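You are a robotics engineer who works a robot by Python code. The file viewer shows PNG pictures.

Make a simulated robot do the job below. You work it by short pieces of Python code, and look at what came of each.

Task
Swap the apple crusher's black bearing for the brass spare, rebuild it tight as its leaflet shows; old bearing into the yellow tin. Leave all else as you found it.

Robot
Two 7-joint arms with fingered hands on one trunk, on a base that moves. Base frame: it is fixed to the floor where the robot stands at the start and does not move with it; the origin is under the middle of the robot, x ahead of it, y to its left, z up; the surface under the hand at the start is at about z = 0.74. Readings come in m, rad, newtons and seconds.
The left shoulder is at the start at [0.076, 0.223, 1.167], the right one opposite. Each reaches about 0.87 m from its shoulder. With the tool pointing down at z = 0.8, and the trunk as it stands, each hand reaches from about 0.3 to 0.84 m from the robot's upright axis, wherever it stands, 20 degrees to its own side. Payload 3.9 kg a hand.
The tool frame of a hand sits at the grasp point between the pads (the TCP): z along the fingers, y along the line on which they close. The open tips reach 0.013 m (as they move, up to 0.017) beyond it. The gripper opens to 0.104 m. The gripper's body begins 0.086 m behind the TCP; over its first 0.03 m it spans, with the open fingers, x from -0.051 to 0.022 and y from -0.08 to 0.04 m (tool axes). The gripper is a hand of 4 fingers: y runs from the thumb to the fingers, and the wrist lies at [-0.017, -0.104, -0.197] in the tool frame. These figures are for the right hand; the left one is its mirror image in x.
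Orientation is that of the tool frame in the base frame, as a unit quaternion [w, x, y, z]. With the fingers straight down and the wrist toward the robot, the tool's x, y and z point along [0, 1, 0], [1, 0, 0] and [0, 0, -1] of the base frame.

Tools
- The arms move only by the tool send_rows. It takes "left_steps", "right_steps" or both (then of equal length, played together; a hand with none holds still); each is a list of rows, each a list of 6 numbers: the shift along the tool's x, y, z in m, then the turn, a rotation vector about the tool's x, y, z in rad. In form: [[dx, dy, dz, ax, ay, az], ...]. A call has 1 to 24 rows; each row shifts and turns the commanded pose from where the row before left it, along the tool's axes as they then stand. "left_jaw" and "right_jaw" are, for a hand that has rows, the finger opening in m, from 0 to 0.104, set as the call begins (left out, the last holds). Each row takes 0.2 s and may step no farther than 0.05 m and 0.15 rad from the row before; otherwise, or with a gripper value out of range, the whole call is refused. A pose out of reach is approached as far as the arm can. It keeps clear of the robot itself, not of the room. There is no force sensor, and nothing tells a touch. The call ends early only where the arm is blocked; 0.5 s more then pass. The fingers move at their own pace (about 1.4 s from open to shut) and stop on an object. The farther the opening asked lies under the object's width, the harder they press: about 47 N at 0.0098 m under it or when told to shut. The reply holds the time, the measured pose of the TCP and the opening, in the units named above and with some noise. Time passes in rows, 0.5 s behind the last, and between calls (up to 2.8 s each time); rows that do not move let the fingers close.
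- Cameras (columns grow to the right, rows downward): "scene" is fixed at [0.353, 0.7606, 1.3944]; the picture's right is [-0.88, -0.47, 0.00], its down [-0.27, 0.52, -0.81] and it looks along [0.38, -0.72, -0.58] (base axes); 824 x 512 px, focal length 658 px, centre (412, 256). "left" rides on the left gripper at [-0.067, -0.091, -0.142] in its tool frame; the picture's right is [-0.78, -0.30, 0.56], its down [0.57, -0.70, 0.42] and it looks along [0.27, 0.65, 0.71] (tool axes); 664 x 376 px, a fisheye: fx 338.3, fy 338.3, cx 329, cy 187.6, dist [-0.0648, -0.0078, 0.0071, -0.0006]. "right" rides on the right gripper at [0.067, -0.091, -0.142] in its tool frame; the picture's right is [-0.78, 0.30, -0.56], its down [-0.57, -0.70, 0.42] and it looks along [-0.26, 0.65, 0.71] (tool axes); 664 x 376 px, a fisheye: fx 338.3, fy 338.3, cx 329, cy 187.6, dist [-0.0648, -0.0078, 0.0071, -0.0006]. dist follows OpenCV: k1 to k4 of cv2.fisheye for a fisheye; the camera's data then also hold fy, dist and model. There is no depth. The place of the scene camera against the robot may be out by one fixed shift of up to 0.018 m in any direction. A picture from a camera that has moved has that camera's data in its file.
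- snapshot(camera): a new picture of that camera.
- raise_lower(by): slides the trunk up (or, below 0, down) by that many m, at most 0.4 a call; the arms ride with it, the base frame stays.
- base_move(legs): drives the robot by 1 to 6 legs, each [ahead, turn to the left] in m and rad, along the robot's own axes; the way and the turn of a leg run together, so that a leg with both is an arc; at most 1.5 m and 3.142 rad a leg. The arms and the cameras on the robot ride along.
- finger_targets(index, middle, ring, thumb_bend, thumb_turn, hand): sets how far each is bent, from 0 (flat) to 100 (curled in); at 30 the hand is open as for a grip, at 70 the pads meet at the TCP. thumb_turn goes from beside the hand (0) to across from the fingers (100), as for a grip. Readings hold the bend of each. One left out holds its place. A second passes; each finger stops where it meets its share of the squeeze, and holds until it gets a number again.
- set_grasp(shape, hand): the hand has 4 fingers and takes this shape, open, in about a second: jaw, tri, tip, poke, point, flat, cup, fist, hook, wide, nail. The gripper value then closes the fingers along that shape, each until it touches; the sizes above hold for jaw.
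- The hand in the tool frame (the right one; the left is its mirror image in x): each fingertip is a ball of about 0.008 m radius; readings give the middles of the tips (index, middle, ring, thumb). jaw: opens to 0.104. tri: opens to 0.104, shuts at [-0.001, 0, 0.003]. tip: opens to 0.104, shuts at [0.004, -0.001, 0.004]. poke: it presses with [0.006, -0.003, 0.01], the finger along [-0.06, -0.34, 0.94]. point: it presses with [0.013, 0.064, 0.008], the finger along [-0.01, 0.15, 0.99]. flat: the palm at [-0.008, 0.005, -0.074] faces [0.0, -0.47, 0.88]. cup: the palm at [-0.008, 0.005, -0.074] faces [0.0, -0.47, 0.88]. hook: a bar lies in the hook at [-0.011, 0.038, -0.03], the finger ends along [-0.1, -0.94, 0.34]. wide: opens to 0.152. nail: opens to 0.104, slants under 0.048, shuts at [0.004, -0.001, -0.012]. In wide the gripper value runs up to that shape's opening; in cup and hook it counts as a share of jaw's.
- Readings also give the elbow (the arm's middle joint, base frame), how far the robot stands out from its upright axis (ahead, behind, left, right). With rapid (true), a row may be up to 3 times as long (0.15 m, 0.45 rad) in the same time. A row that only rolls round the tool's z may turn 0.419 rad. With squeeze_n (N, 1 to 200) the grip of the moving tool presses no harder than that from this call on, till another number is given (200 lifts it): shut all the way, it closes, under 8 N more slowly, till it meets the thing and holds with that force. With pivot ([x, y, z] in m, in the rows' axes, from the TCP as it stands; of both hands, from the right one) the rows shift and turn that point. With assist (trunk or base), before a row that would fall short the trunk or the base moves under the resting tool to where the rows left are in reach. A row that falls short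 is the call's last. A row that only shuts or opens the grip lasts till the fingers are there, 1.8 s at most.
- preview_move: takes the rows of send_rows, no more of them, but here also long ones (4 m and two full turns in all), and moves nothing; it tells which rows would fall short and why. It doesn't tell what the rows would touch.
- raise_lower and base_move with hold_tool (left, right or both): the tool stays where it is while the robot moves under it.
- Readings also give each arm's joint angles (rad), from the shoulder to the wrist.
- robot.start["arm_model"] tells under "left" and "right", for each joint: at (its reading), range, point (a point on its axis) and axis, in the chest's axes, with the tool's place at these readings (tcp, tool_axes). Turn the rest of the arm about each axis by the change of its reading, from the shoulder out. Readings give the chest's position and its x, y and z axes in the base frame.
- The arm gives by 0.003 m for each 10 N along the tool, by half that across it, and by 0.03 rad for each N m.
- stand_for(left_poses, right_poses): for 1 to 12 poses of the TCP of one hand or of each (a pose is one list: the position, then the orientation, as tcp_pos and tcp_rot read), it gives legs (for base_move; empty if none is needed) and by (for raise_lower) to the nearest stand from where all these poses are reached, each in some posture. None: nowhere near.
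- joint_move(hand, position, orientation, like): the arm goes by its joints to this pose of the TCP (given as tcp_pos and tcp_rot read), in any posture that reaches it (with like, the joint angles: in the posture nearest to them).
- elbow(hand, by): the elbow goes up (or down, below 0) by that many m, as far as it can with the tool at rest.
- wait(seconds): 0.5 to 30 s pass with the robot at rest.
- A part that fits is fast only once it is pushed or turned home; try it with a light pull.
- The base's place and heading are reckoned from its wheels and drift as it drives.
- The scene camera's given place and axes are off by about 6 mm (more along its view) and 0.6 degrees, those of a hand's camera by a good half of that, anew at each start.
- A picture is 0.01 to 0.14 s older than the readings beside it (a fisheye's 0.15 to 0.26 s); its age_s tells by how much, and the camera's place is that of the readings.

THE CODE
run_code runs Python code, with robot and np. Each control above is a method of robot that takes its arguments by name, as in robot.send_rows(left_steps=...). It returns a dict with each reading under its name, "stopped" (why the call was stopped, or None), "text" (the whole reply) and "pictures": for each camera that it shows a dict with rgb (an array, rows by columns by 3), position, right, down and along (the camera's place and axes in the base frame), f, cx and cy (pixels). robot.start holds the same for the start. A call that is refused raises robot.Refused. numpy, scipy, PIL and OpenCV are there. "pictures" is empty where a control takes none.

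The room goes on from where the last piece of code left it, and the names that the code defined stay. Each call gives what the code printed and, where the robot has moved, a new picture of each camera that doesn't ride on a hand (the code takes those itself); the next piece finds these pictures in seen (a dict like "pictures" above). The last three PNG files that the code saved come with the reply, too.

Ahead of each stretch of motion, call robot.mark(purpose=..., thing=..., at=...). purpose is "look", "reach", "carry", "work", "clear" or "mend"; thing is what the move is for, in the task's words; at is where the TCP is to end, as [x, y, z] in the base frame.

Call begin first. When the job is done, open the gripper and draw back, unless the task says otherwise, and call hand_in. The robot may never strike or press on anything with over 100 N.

Request:
begin()

```text
The code runs in /workdir/runs/start0.
time_s: 0.0
left_tcp_pos: [0.478, 0.166, 0.9868]
left_tcp_rot: [0.0, 0.707, 0.707, 0.0]
left_opening: 0.1037
left_shape: jaw
left_bend: [30.0, 30.0, 30.0, 30.0, 98.0]
left_fingertips: [[-0.0122, 0.0583, 0.0031], [0.0113, 0.06, 0.0044], [0.0355, 0.0595, -0.001], [-0.0003, -0.0597, 0.0016]]
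left_joint angles: [0.29, 0.199, -0.302, 2.388, 0.033, -1.993, 0.44]
left_elbow: [0.1833, 0.2627, 0.9013]
right_tcp_pos: [0.4925, -0.209, 1.0763]
right_tcp_rot: [0.001, 0.707, 0.707, 0.0]
right_opening: 0.1036
right_shape: jaw
right_bend: [30.0, 30.0, 30.0, 30.0, 98.0]
right_fingertips: [[0.0119, 0.0594, 0.0025], [-0.0108, 0.0602, 0.0046], [-0.0352, 0.0588, -0.0001], [-0.0003, -0.0602, 0.0009]]
right_joint angles: [0.572, 1.136, -0.23, 2.44, 1.005, -1.745, 1.014]
right_elbow: [0.213, -0.4669, 1.0904]
trunk travel left (down, up): [-0.619, 0.321]
robot x, y, heading: [0.0006, -0.0009, 0.0]
stands out: [0.571, 0.235, 0.331, 0.543]
chest position: [-0.0003, 0.0003, 1.167]
chest axes: [[1.0, 0.0, -0.0002], [0.0, 1.0, 0.0001], [0.0002, -0.0001, 1.0]]
at 0 s; pictures: scene
```

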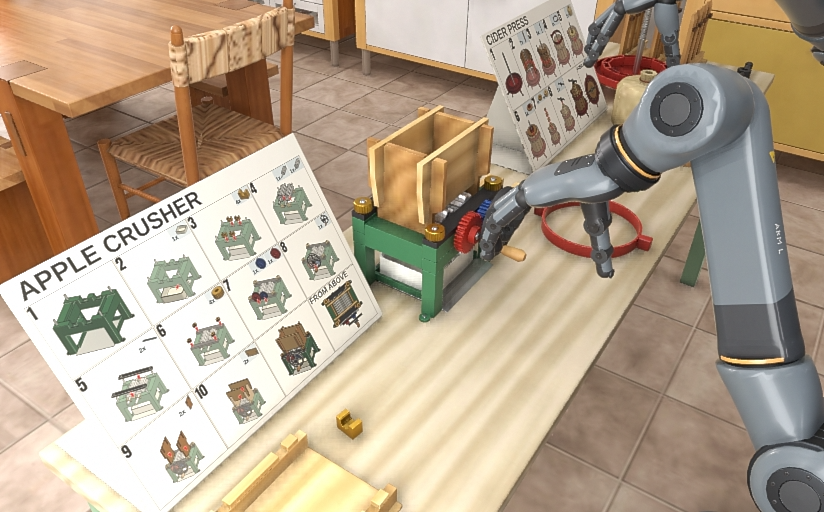

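```python
from PIL import Image
import cv2
print(robot.start.keys())
for k,v in robot.start.items():
    if k not in('pictures',): print(k, v)
P={}
for c in ['scene','left','right']:
    r=robot.snapshot(camera=c)
    print(r.keys())
    p=r['pictures'][c]; P[c]=p
    print({k:v for k,v in p.items() if k!='rgb'})
    im=Image.fromarray(p['rgb']); im=im.resize((im.width*2,im.height*2),Image.LANCZOS); im.save(c+'0.png')
```

```text
dict_keys(['stopped', 'text', 'time_s', 'left_tcp_pos', 'left_tcp_rot', 'left_opening', 'left_shape', 'left_bend', 'left_fingertips', 'left_joint angles', 'left_elbow', 'right_tcp_pos', 'right_tcp_rot', 'right_opening', 'right_shape', 'right_bend', 'right_fingertips', 'right_joint angles', 'right_elbow', 'trunk travel left (down, up)', 'robot x, y, heading', 'stands out', 'chest position', 'chest axes', 'pictures', 'arm_model'])
stopped None
text time_s: 0.0
left_tcp_pos: [0.478, 0.166, 0.9868]
left_tcp_rot: [0.0, 0.707, 0.707, 0.0]
left_opening: 0.1037
left_shape: jaw
left_bend: [30.0, 30.0, 30.0, 30.0, 98.0]
left_fingertips: [[-0.0122, 0.0583, 0.0031], [0.0113, 0.06, 0.0044], [0.0355, 0.0595, -0.001], [-0.0003, -0.0597, 0.0016]]
left_joint angles: [0.29, 0.199, -0.302, 2.388, 0.033, -1.993, 0.44]
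left_elbow: [0.1833, 0.2627, 0.9013]
right_tcp_pos: [0.4925, -0.209, 1.0763]
right_tcp_rot: [0.001, 0.707, 0.707, 0.0]
right_opening: 0.1036
right_shape: jaw
right_bend: [30.0, 30.0, 30.0, 30.0, 98.0]
right_fingertips: [[0.0119, 0.0594, 0.0025], [-0.0108, 0.0602, 0.0046], [-0.0352, 0.0588, -0.0001], [-0.0003, -0.0602, 0.0009]]
right_joint angles: [0.572, 1.136, -0.23, 2.44, 1.005, -1.745, 1.014]
right_elbow: [0.213, -0.4669, 1.0904]
trunk travel left (down, up): [-0.619, 0.321]
robot x, y, heading: [0.0006, -0.0009, 0.0]
stands out: [0.571, 0.235, 0.331, 0.543]
chest position: [-0.0003, 0.0003, 1.167]
chest axes: [[1.0, 0.0, -0.0002], [0.0, 1.0, 0.0001], [0.0002, -0.0001, 1.0]]
time_s 0.0
left_tcp_pos [0.478, 0.166, 0.9868]
left_tcp_rot [0.0, 0.707, 0.707, 0.0]
left_opening 0.1037
left_shape jaw
left_bend [30.0, 30.0, 30.0, 30.0, 98.0]
left_fingertips [[-0.0122, 0.0583, 0.0031], [0.0113, 0.06, 0.0044], [0.0355, 0.0595, -0.001], [-0.0003, -0.0597, 0.0016]]
left_joint angles [0.29, 0.199, -0.302, 2.388, 0.033, -1.993, 0.44]
left_elbow [0.1833, 0.2627, 0.9013]
right_tcp_pos [0.4925, -0.209, 1.0763]
right_tcp_rot [0.001, 0.707, 0.707, 0.0]
right_opening 0.1036
right_shape jaw
right_bend [30.0, 30.0, 30.0, 30.0, 98.0]
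right_fingertips [[0.0119, 0.0594, 0.0025], [-0.0108, 0.0602, 0.0046], [-0.0352, 0.0588, -0.0001], [-0.0003, -0.0602, 0.0009]]
right_joint angles [0.572, 1.136, -0.23, 2.44, 1.005, -1.745, 1.014]
right_elbow [0.213, -0.4669, 1.0904]
trunk travel left (down, up) [-0.619, 0.321]
robot x, y, heading [0.0006, -0.0009, 0.0]
stands out [0.571, 0.235, 0.331, 0.543]
chest position [-0.0003, 0.0003, 1.167]
chest axes [[1.0, 0.0, -0.0002], [0.0, 1.0, 0.0001], [0.0002, -0.0001, 1.0]]
arm_model {'left': {'at': [0.29042, 0.19844, -0.30124, 2.38813, 0.03334, -1.99317, 0.44035], 'range': [[-1.15192, 2.96706], [-0.40143, 2.56563], [-2.56563, 2.56563], [0.03491, 2.51327], [-2.86234, 2.86234], [-2.00713, 2.00713], [-3.00197, 3.00197]], 'point': [[0.0698, 0.1536, 0.0001], [0.0757, 0.2229, 0.0009], [0.1004, 0.2389, -0.0807], [0.1852, 0.2652, -0.2651], [0.2556, 0.2185, -0.19], [0.3721, 0.1841, 0.0168], [0.4052, 0.1841, -0.0271]], 'axis': [[0.0, -0.9554, -0.2955], [0.9581, -0.0846, 0.2738], [-0.2851, -0.1847, 0.9405], [-0.3119, -0.91, -0.2733], [-0.4122, 0.3887, -0.824], [-0.3403, -0.9046, -0.2565], [-0.602, 0.0, 0.7985]], 'slides': [False, False, False, False, False, False, False], 'tcp': [0.4766, 0.1673, -0.1797], 'tool_axes': [[0.0, 1.0, 0.0], [1.0, 0.0, 0.0002], [0.0002, 0.0, -1.0]]}, 'right': {'at': [0.57264, 1.13603, -0.23056, 2.4391, 1.00566, -1.7455, 1.01439], 'range': [[-1.15192, 2.96706], [-0.40143, 2.56563], [-2.56563, 2.56563], [0.03491, 2.51327], [-2.86234, 2.86234], [-2.00713, 2.00713], [-3.00197, 3.00197]], 'point': [[0.0698, -0.1535, 0.0001], [0.081, -0.222, 0.0032], [0.1125, -0.298, -0.0244], [0.2131, -0.4674, -0.0794], [0.2747, -0.3871, -0.0289], [0.3884, -0.2258, 0.1073], [0.4215, -0.2258, 0.0634]], 'axis': [[0.0, -0.9553, 0.2956], [-0.8404, -0.1602, -0.5178], [0.3633, -0.8754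, -0.3189], [-0.1995, -0.4074, 0.8912], [0.3106, 0.8363, 0.4519], [0.678, -0.5281, 0.5113], [0.6021, 0.0, -0.7985]], 'slides': [False, False, False, False, False, False, False], 'tcp': [0.4929, -0.209, -0.0892], 'tool_axes': [[0.0, 1.0, 0.0], [1.0, 0.0, 0.0003], [0.0003, 0.0, -1.0]]}}
dict_keys(['stopped', 'text', 'taken', 'pictures'])
{'position': array([0.353 , 0.7606, 1.3944]), 'right': array([-0.8842, -0.4671,  0.    ]), 'down': array([-0.2722,  0.5153, -0.8126]), 'along': array([ 0.3796, -0.7185, -0.5828]), 'f': 658.4, 'cx': 412.0, 'cy': 256.0, 'age_s': 0.029}
dict_keys(['stopped', 'text', 'taken', 'pictures'])
{'position': array([0.3855, 0.0984, 1.131 ]), 'right': array([-0.2973, -0.7747, -0.5581]), 'down': array([-0.7012,  0.5739, -0.4231]), 'along': array([ 0.6481,  0.2656, -0.7138]), 'f': 338.3, 'cx': 329.0, 'cy': 187.6, 'fy': 338.3, 'dist': array([-0.0648, -0.0078,  0.0071, -0.0006]), 'model': 'fisheye', 'age_s': 0.227}
dict_keys(['stopped', 'text', 'taken', 'pictures'])
{'position': array([ 0.4026, -0.1436,  1.2211]), 'right': array([ 0.2947, -0.7754,  0.5585]), 'down': array([-0.7004, -0.5729, -0.4257]), 'along': array([ 0.65  , -0.2658, -0.7119]), 'f': 338.3, 'cx': 329.0, 'cy': 187.6, 'fy': 338.3, 'dist': array([-0.0648, -0.0078,  0.0071, -0.0006]), 'model': 'fisheye', 'age_s': 0.199}
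at 0 s; pictures: scene0.png, left0.png, right0.png
```

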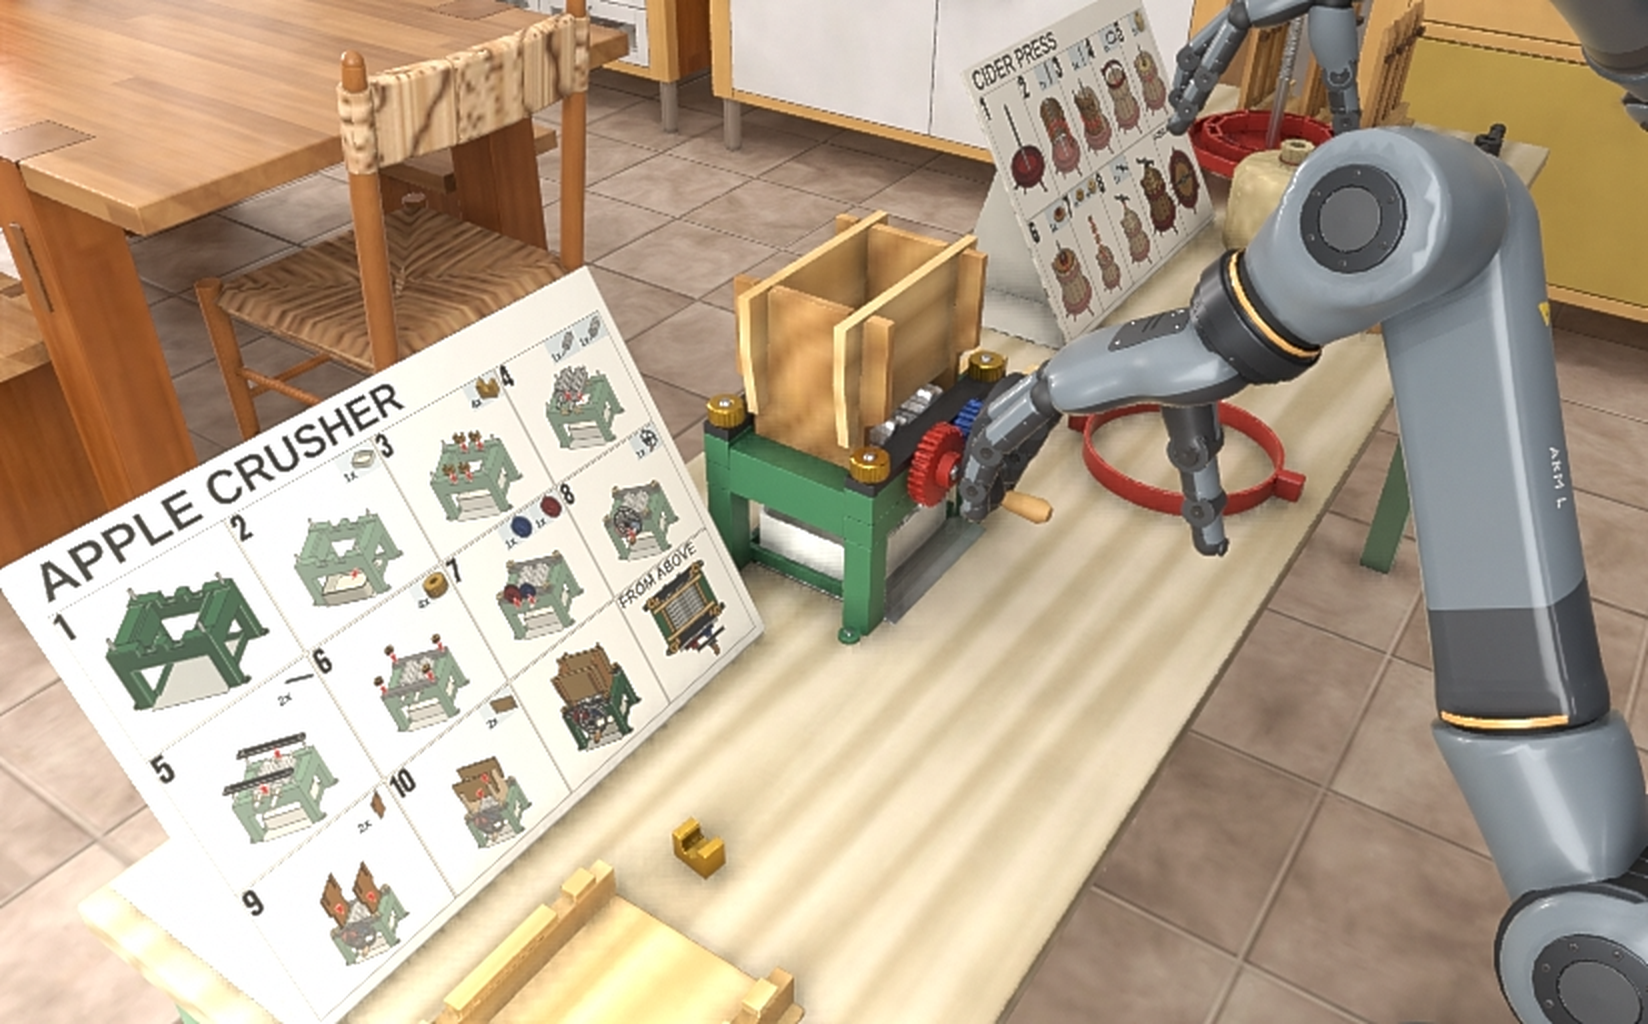

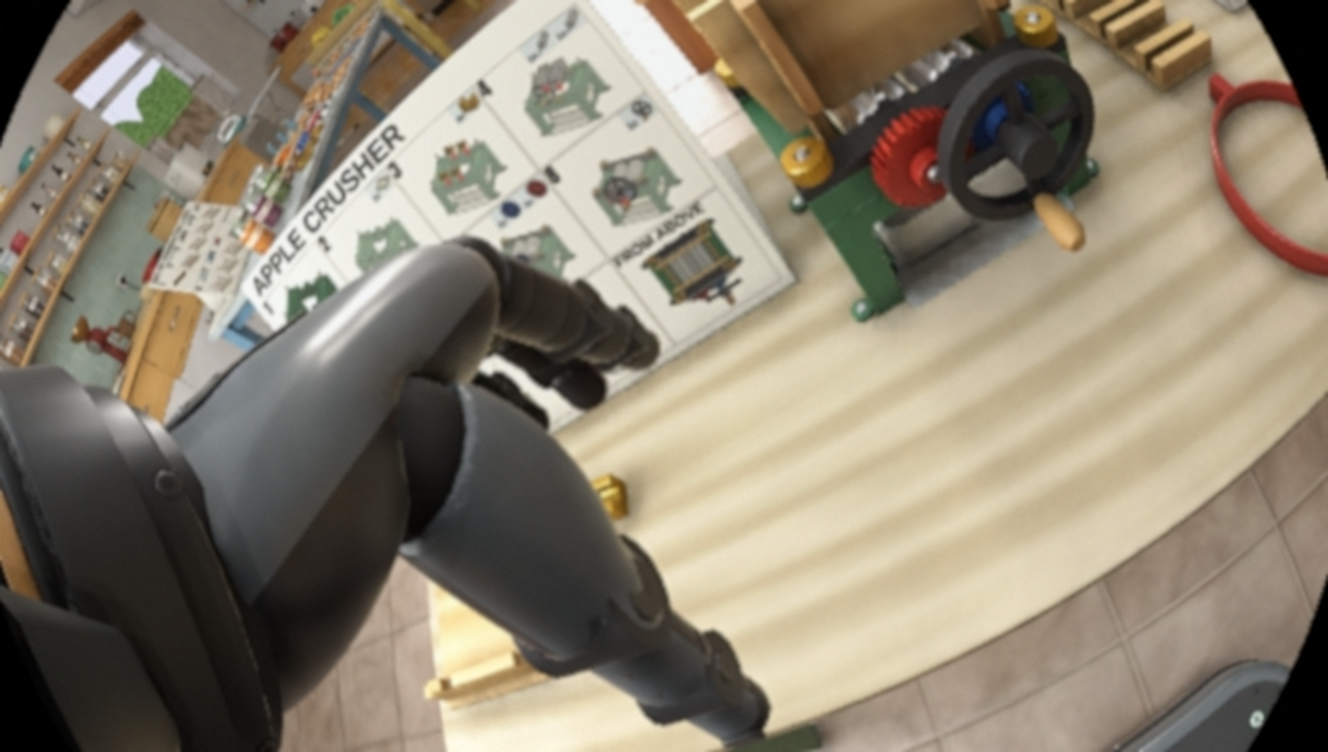

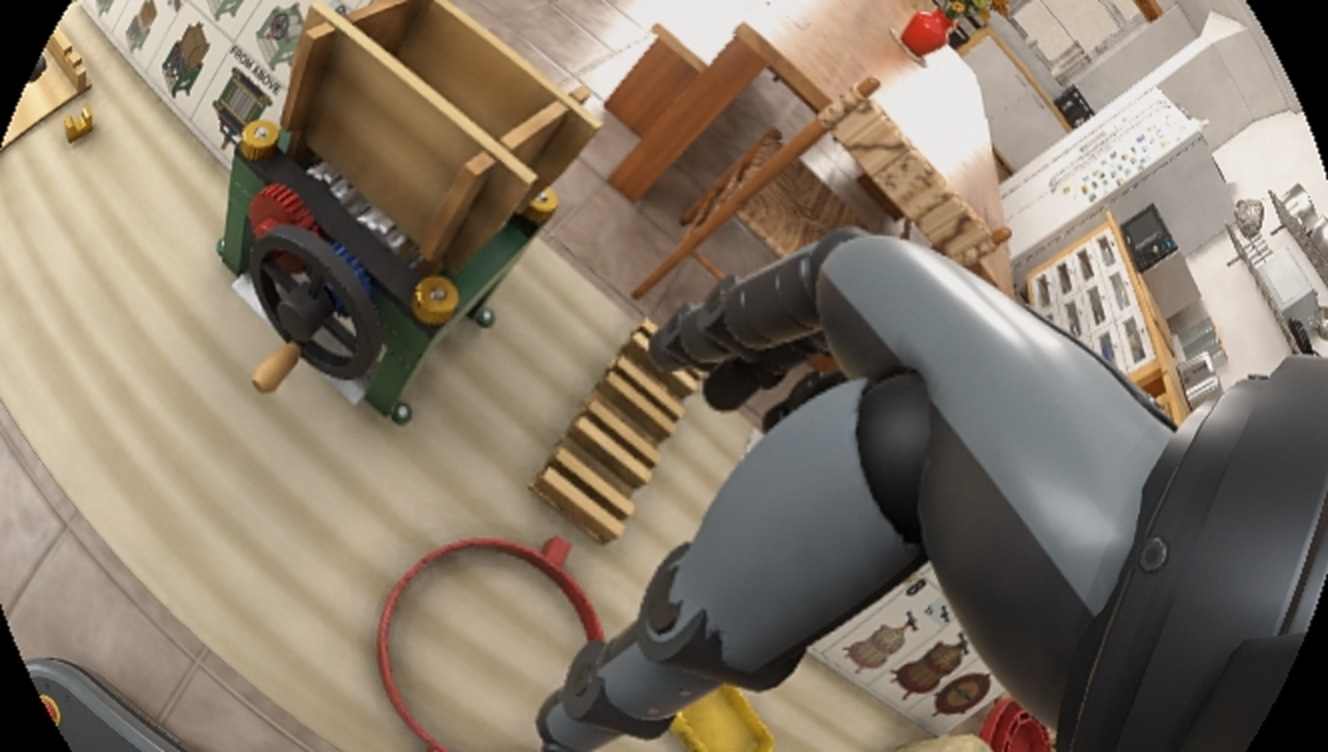

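```python
def snap(c,n=1):
    acc=None
    for i in range(n):
        p=robot.snapshot(camera=c)['pictures'][c]
        acc=p['rgb'].astype(float) if acc is None else acc+p['rgb']
    p=dict(p); p['rgb']=(acc/n).round().clip(0,255).astype(np.uint8); return p
def crop(p,box,s,name,grid=0):
    a=p['rgb'] if isinstance(p,dict) else p
    x0,y0,x1,y1=box
    im=cv2.resize(a[y0:y1,x0:x1],None,fx=s,fy=s,interpolation=cv2.INTER_CUBIC)
    im=np.ascontiguousarray(im)
    if grid:
        for x in range((x0+grid-1)//grid*grid,x1,grid):
            X=int((x-x0+0.5)*s); cv2.line(im,(X,0),(X,10),(255,0,255),1); cv2.putText(im,str(x),(X+2,20),0,0.4,(255,0,255),1)
            for y in range((y0+grid-1)//grid*grid,y1,grid):
                Y=int((y-y0+0.5)*s); cv2.circle(im,(X,Y),1,(255,0,255),-1)
        for y in range((y0+grid-1)//grid*grid,y1,grid):
            Y=int((y-y0+0.5)*s); cv2.line(im,(0,Y),(10,Y),(255,0,255),1); cv2.putText(im,str(y),(12,Y+4),0,0.4,(255,0,255),1)
    Image.fromarray(im).save(name)
S0=snap('scene',8); L0=snap('left',8); R0=snap('right',8)
crop(S0,(130,130,390,330),6,'a.png')
crop(S0,(0,260,300,512),5,'b.png')
crop(S0,(335,90,545,335),5,'c.png',20)
```

```text
at 0 s; pictures: a.png, b.png, c.png
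```

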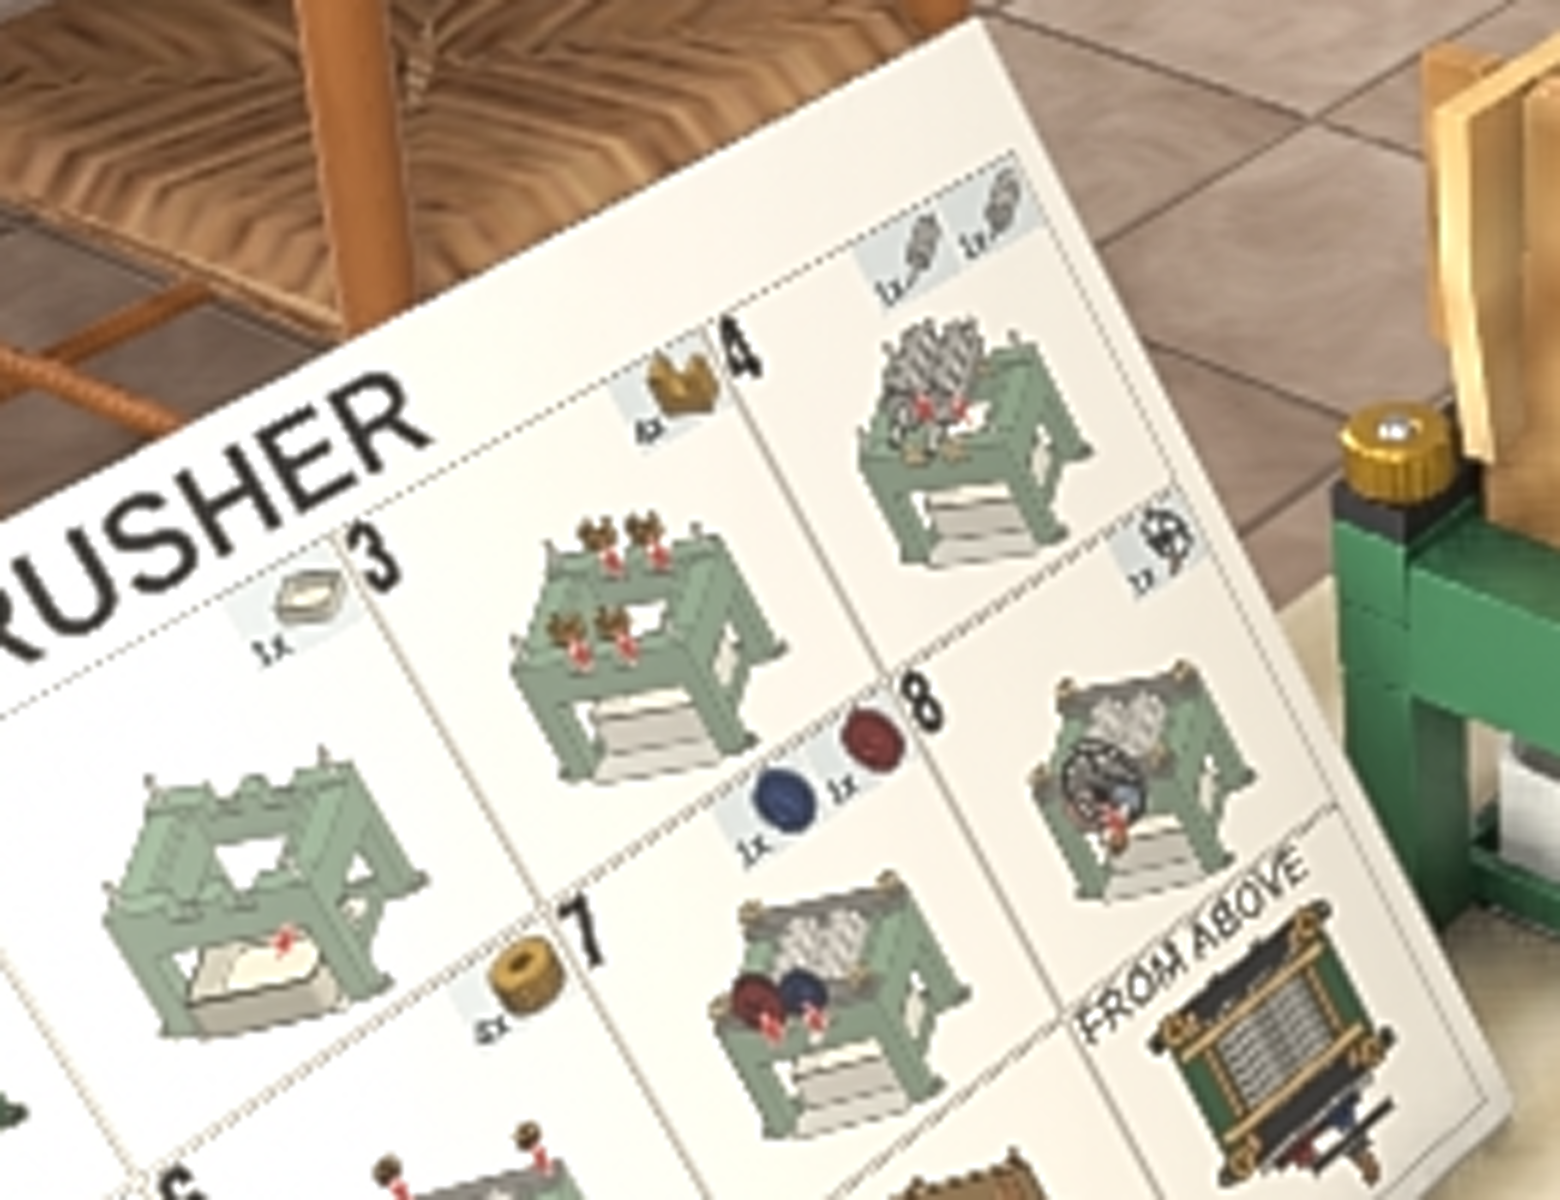

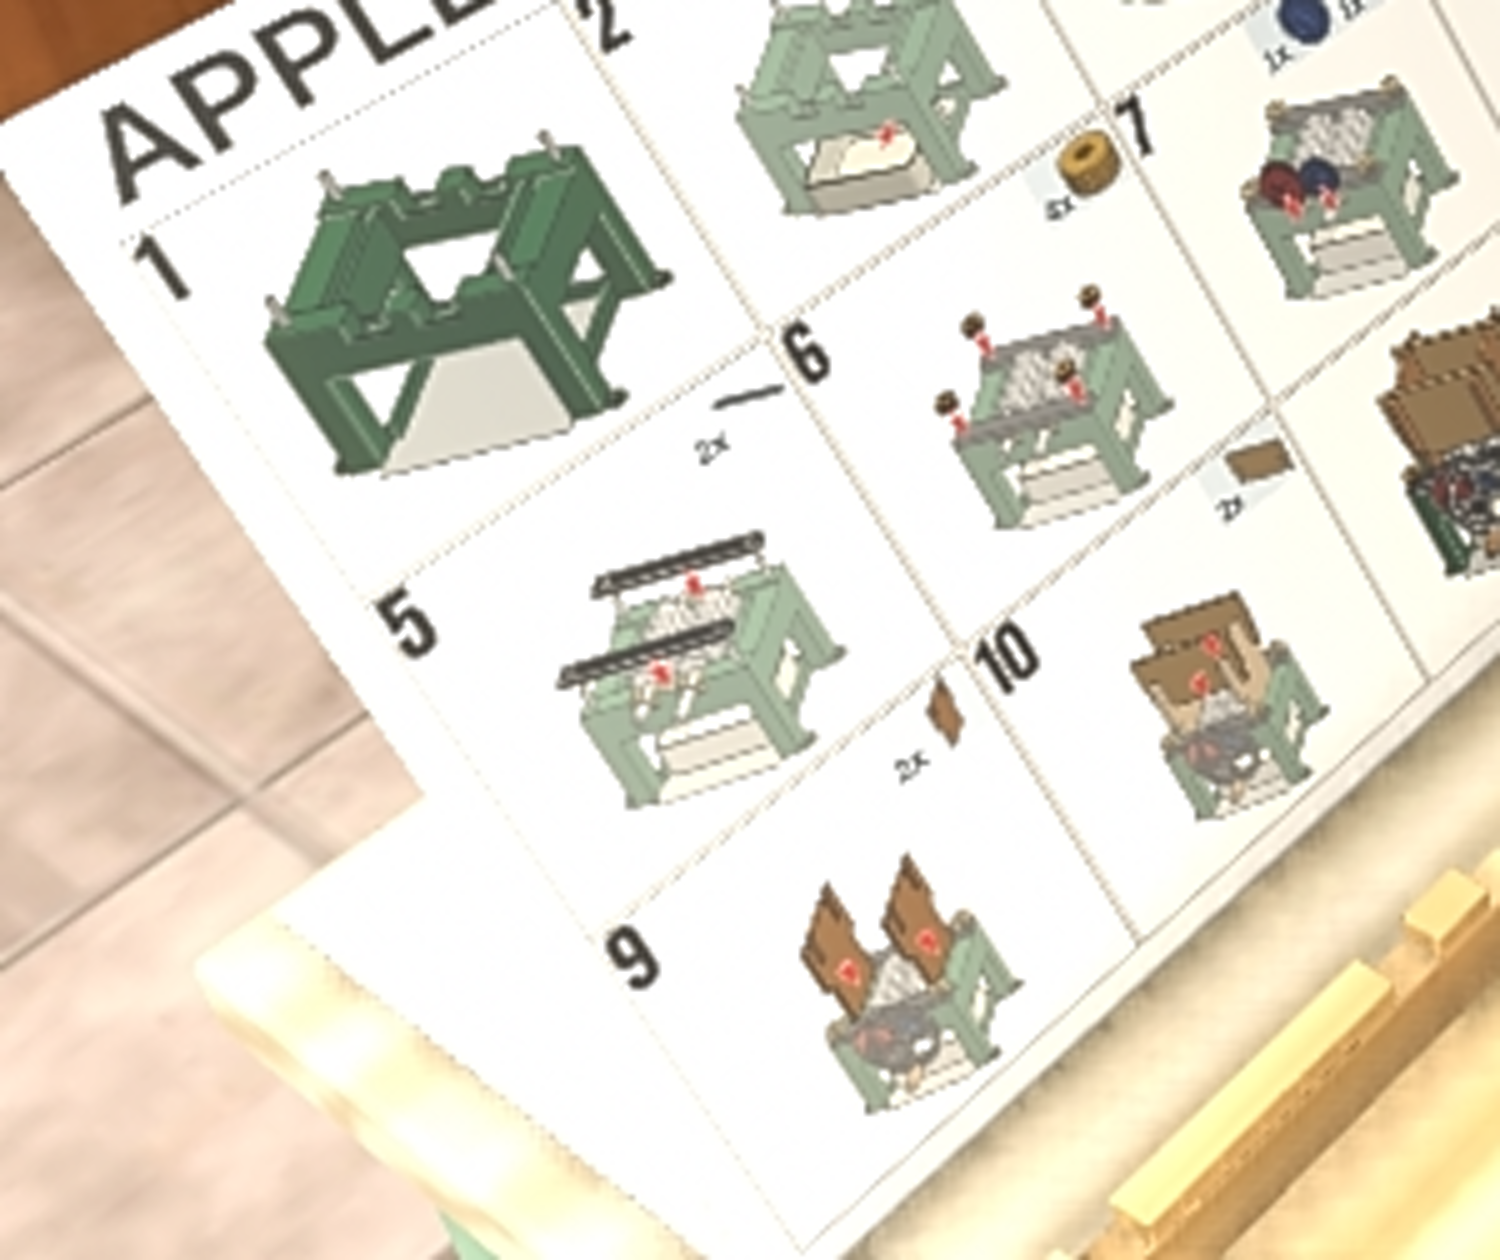

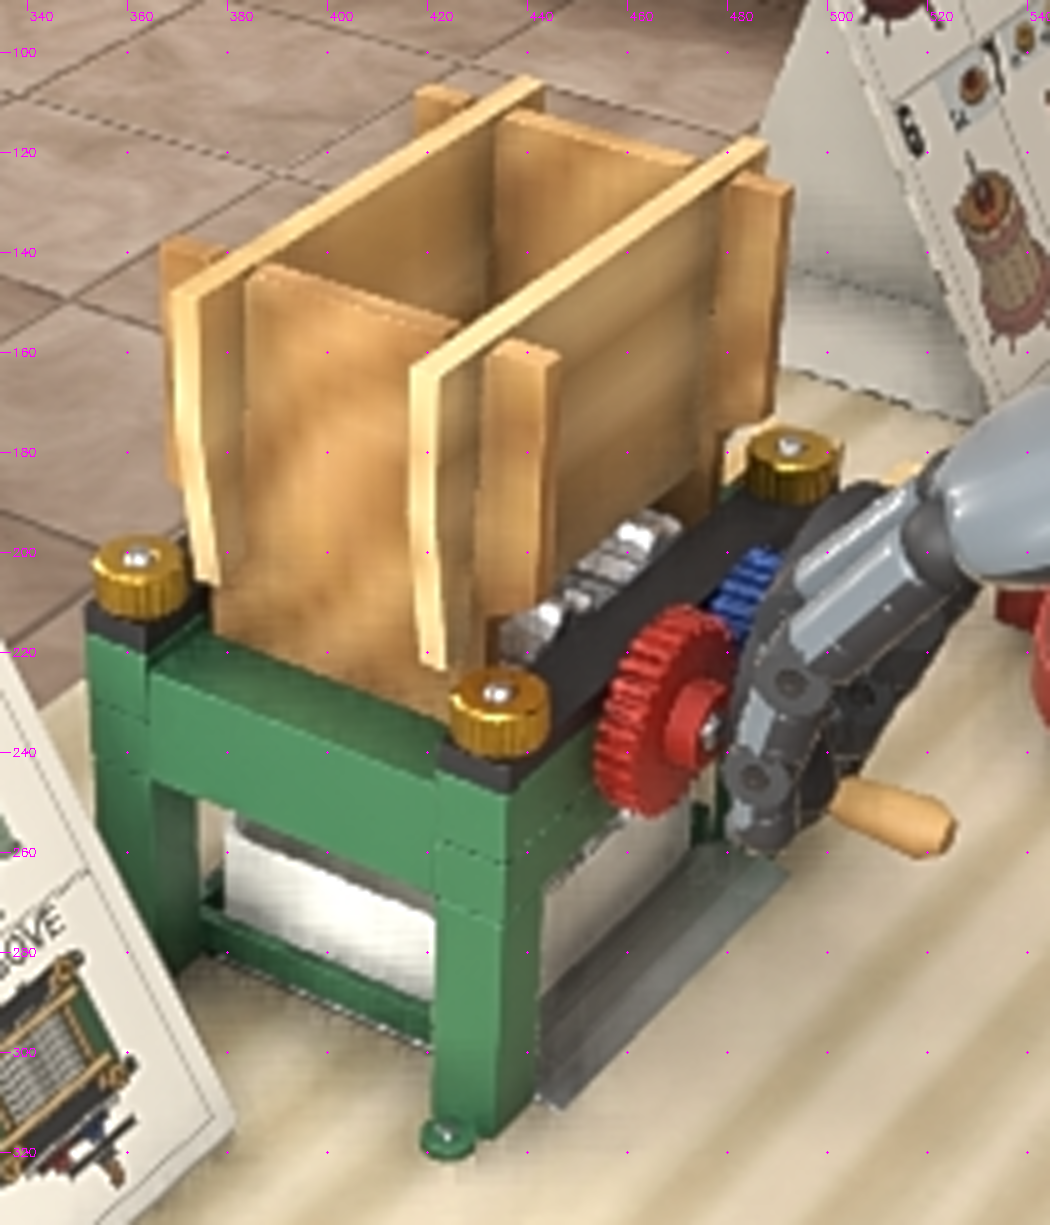

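```python
from scipy.spatial.transform import Rotation as Rot
from scipy.optimize import least_squares
np.set_printoptions(precision=4,suppress=True,linewidth=150)
def camR(p):
    M=np.array([p['right'],p['down'],p['along']],float); u,s,vt=np.linalg.svd(M); return u@vt
def proj(p,X):
    X=np.asarray(X,float); c=(X-p['position'])@camR(p).T
    if p.get('model')=='fisheye':
        r=np.hypot(c[...,0],c[...,1])+1e-12; th=np.arctan2(r,c[...,2]); k=p['dist']
        td=th*(1+k[0]*th**2+k[1]*th**4+k[2]*th**6+k[3]*th**8)
        return np.stack([p['cx']+p['f']*td*c[...,0]/r,p['cy']+p['f']*td*c[...,1]/r],-1)
    return np.stack([p['cx']+p['f']*c[...,0]/c[...,2],p['cy']+p['f']*c[...,1]/c[...,2]],-1)
def ray(p,uv):
    x=(uv[0]-p['cx'])/p['f']; y=(uv[1]-p['cy'])/p['f']
    if p.get('model')=='fisheye':
        td=np.hypot(x,y)+1e-12; th=td; k=p['dist']
        for i in range(30): th=td/(1+k[0]*th**2+k[1]*th**4+k[2]*th**6+k[3]*th**8)
        d=np.array([np.sin(th)*x/td,np.sin(th)*y/td,np.cos(th)])
    else: d=np.array([x,y,1.]); d/=np.linalg.norm(d)
    return camR(p).T@d
def onz(p,uv,z):
    d=ray(p,uv); return p['position']+d*(z-p['position'][2])/d[2]
def tri(*obs):
    A=np.zeros((3,3));b=np.zeros(3)
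    for p,uv in obs:
        d=ray(p,uv); M=np.eye(3)-np.outer(d,d); A+=M; b+=M@p['position']
    X=np.linalg.solve(A,b)
    return X,[np.round(proj(p,X)-np.array(uv),1).tolist() for p,uv in obs]
def topview(p,z,xr,yr,res=0.001):
    xs=np.arange(xr[1],xr[0],-res); ys=np.arange(yr[1],yr[0],-res)
    X=np.stack(list(np.meshgrid(xs,ys,indexing='ij'))+[np.full((len(xs),len(ys)),z)],-1)
    uv=proj(p,X).astype(np.float32)
    return cv2.remap(p['rgb'],uv[...,0],uv[...,1],cv2.INTER_CUBIC)
def topgrid(im,xr,yr,res,step=0.1):
    im=np.ascontiguousarray(im)
    for x in np.arange(np.ceil(xr[0]/step)*step,xr[1],step):
        r=int(round((xr[1]-x)/res)); cv2.putText(im,'%.2f'%x,(2,r),0,0.45,(255,0,255),1)
        for y in np.arange(np.ceil(yr[0]/step)*step,yr[1],step):
            c=int(round((yr[1]-y)/res)); cv2.drawMarker(im,(c,r),(255,0,255),cv2.MARKER_CROSS,7,1)
    for y in np.arange(np.ceil(yr[0]/step)*step,yr[1],step):
        c=int(round((yr[1]-y)/res)); cv2.putText(im,'%.2f'%y,(c,12),0,0.45,(255,0,255),1)
    return im
xr=(0.2,0.95);yr=(-0.8,0.8)
for n,p in (('a',S0),('b',L0),('c',R0)):
    Image.fromarray(topgrid(topview(p,0.74,xr,yr),xr,yr,0.001)).save(n+'.png')
```

```text
at 0 s; pictures: a.png, b.png, c.png
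```

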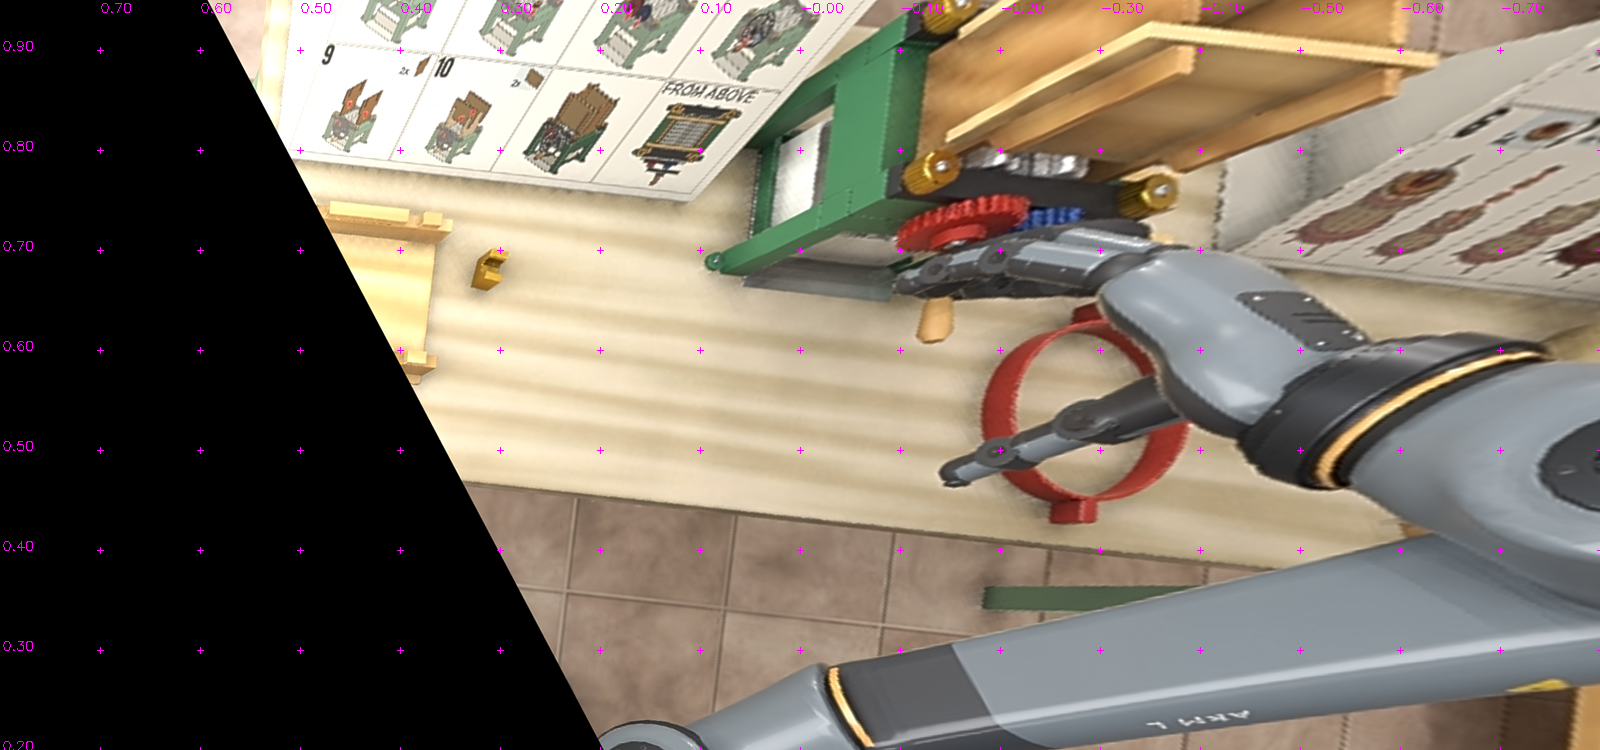

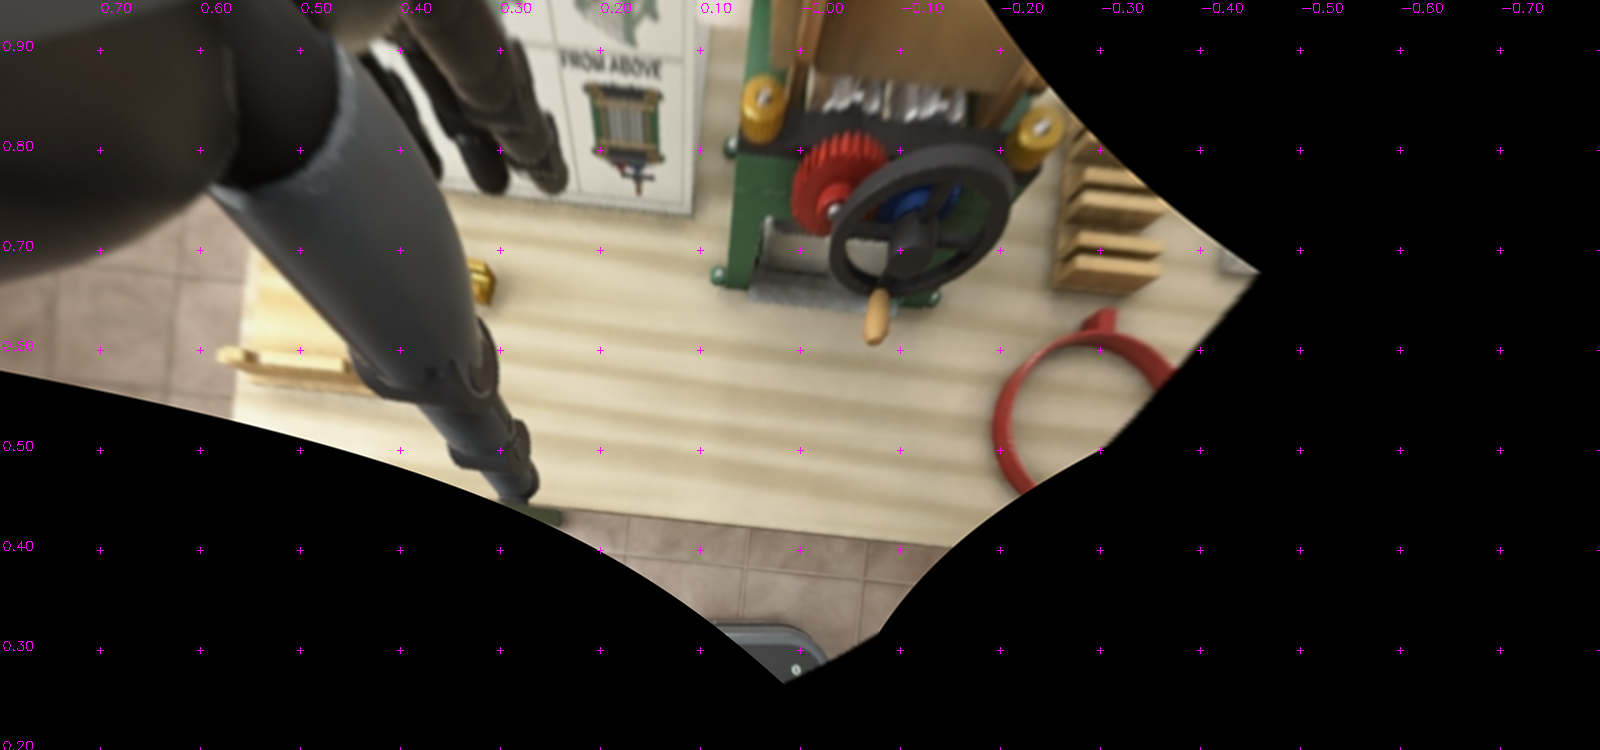

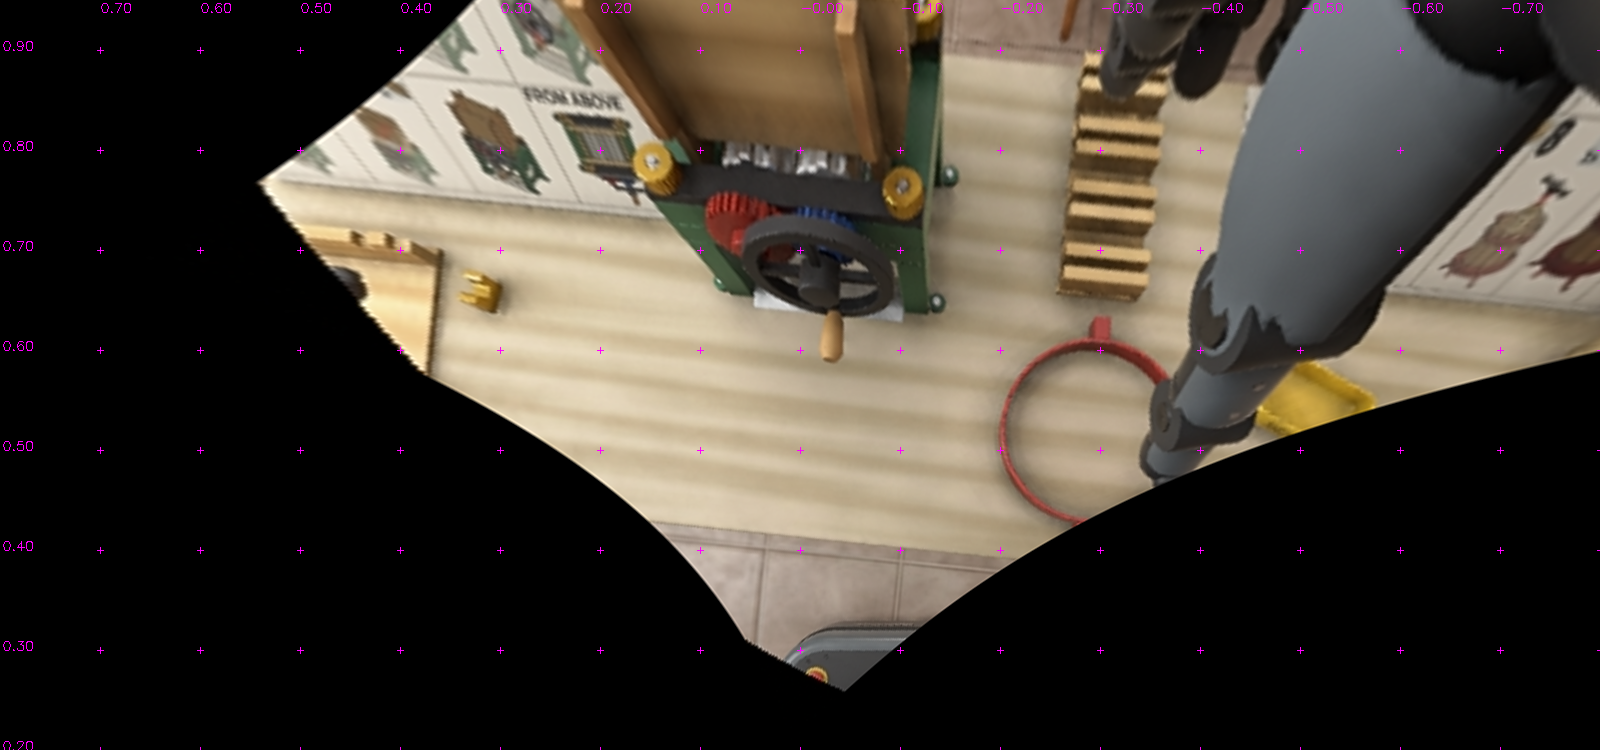

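```python
crop(L0,(340,0,580,170),6,'a.png',20)
crop(R0,(90,0,320,230),6,'b.png',20)
crop(S0,(210,395,420,512),6,'c.png',20)
```

```text
at 0 s; pictures: a.png, b.png, c.png
```

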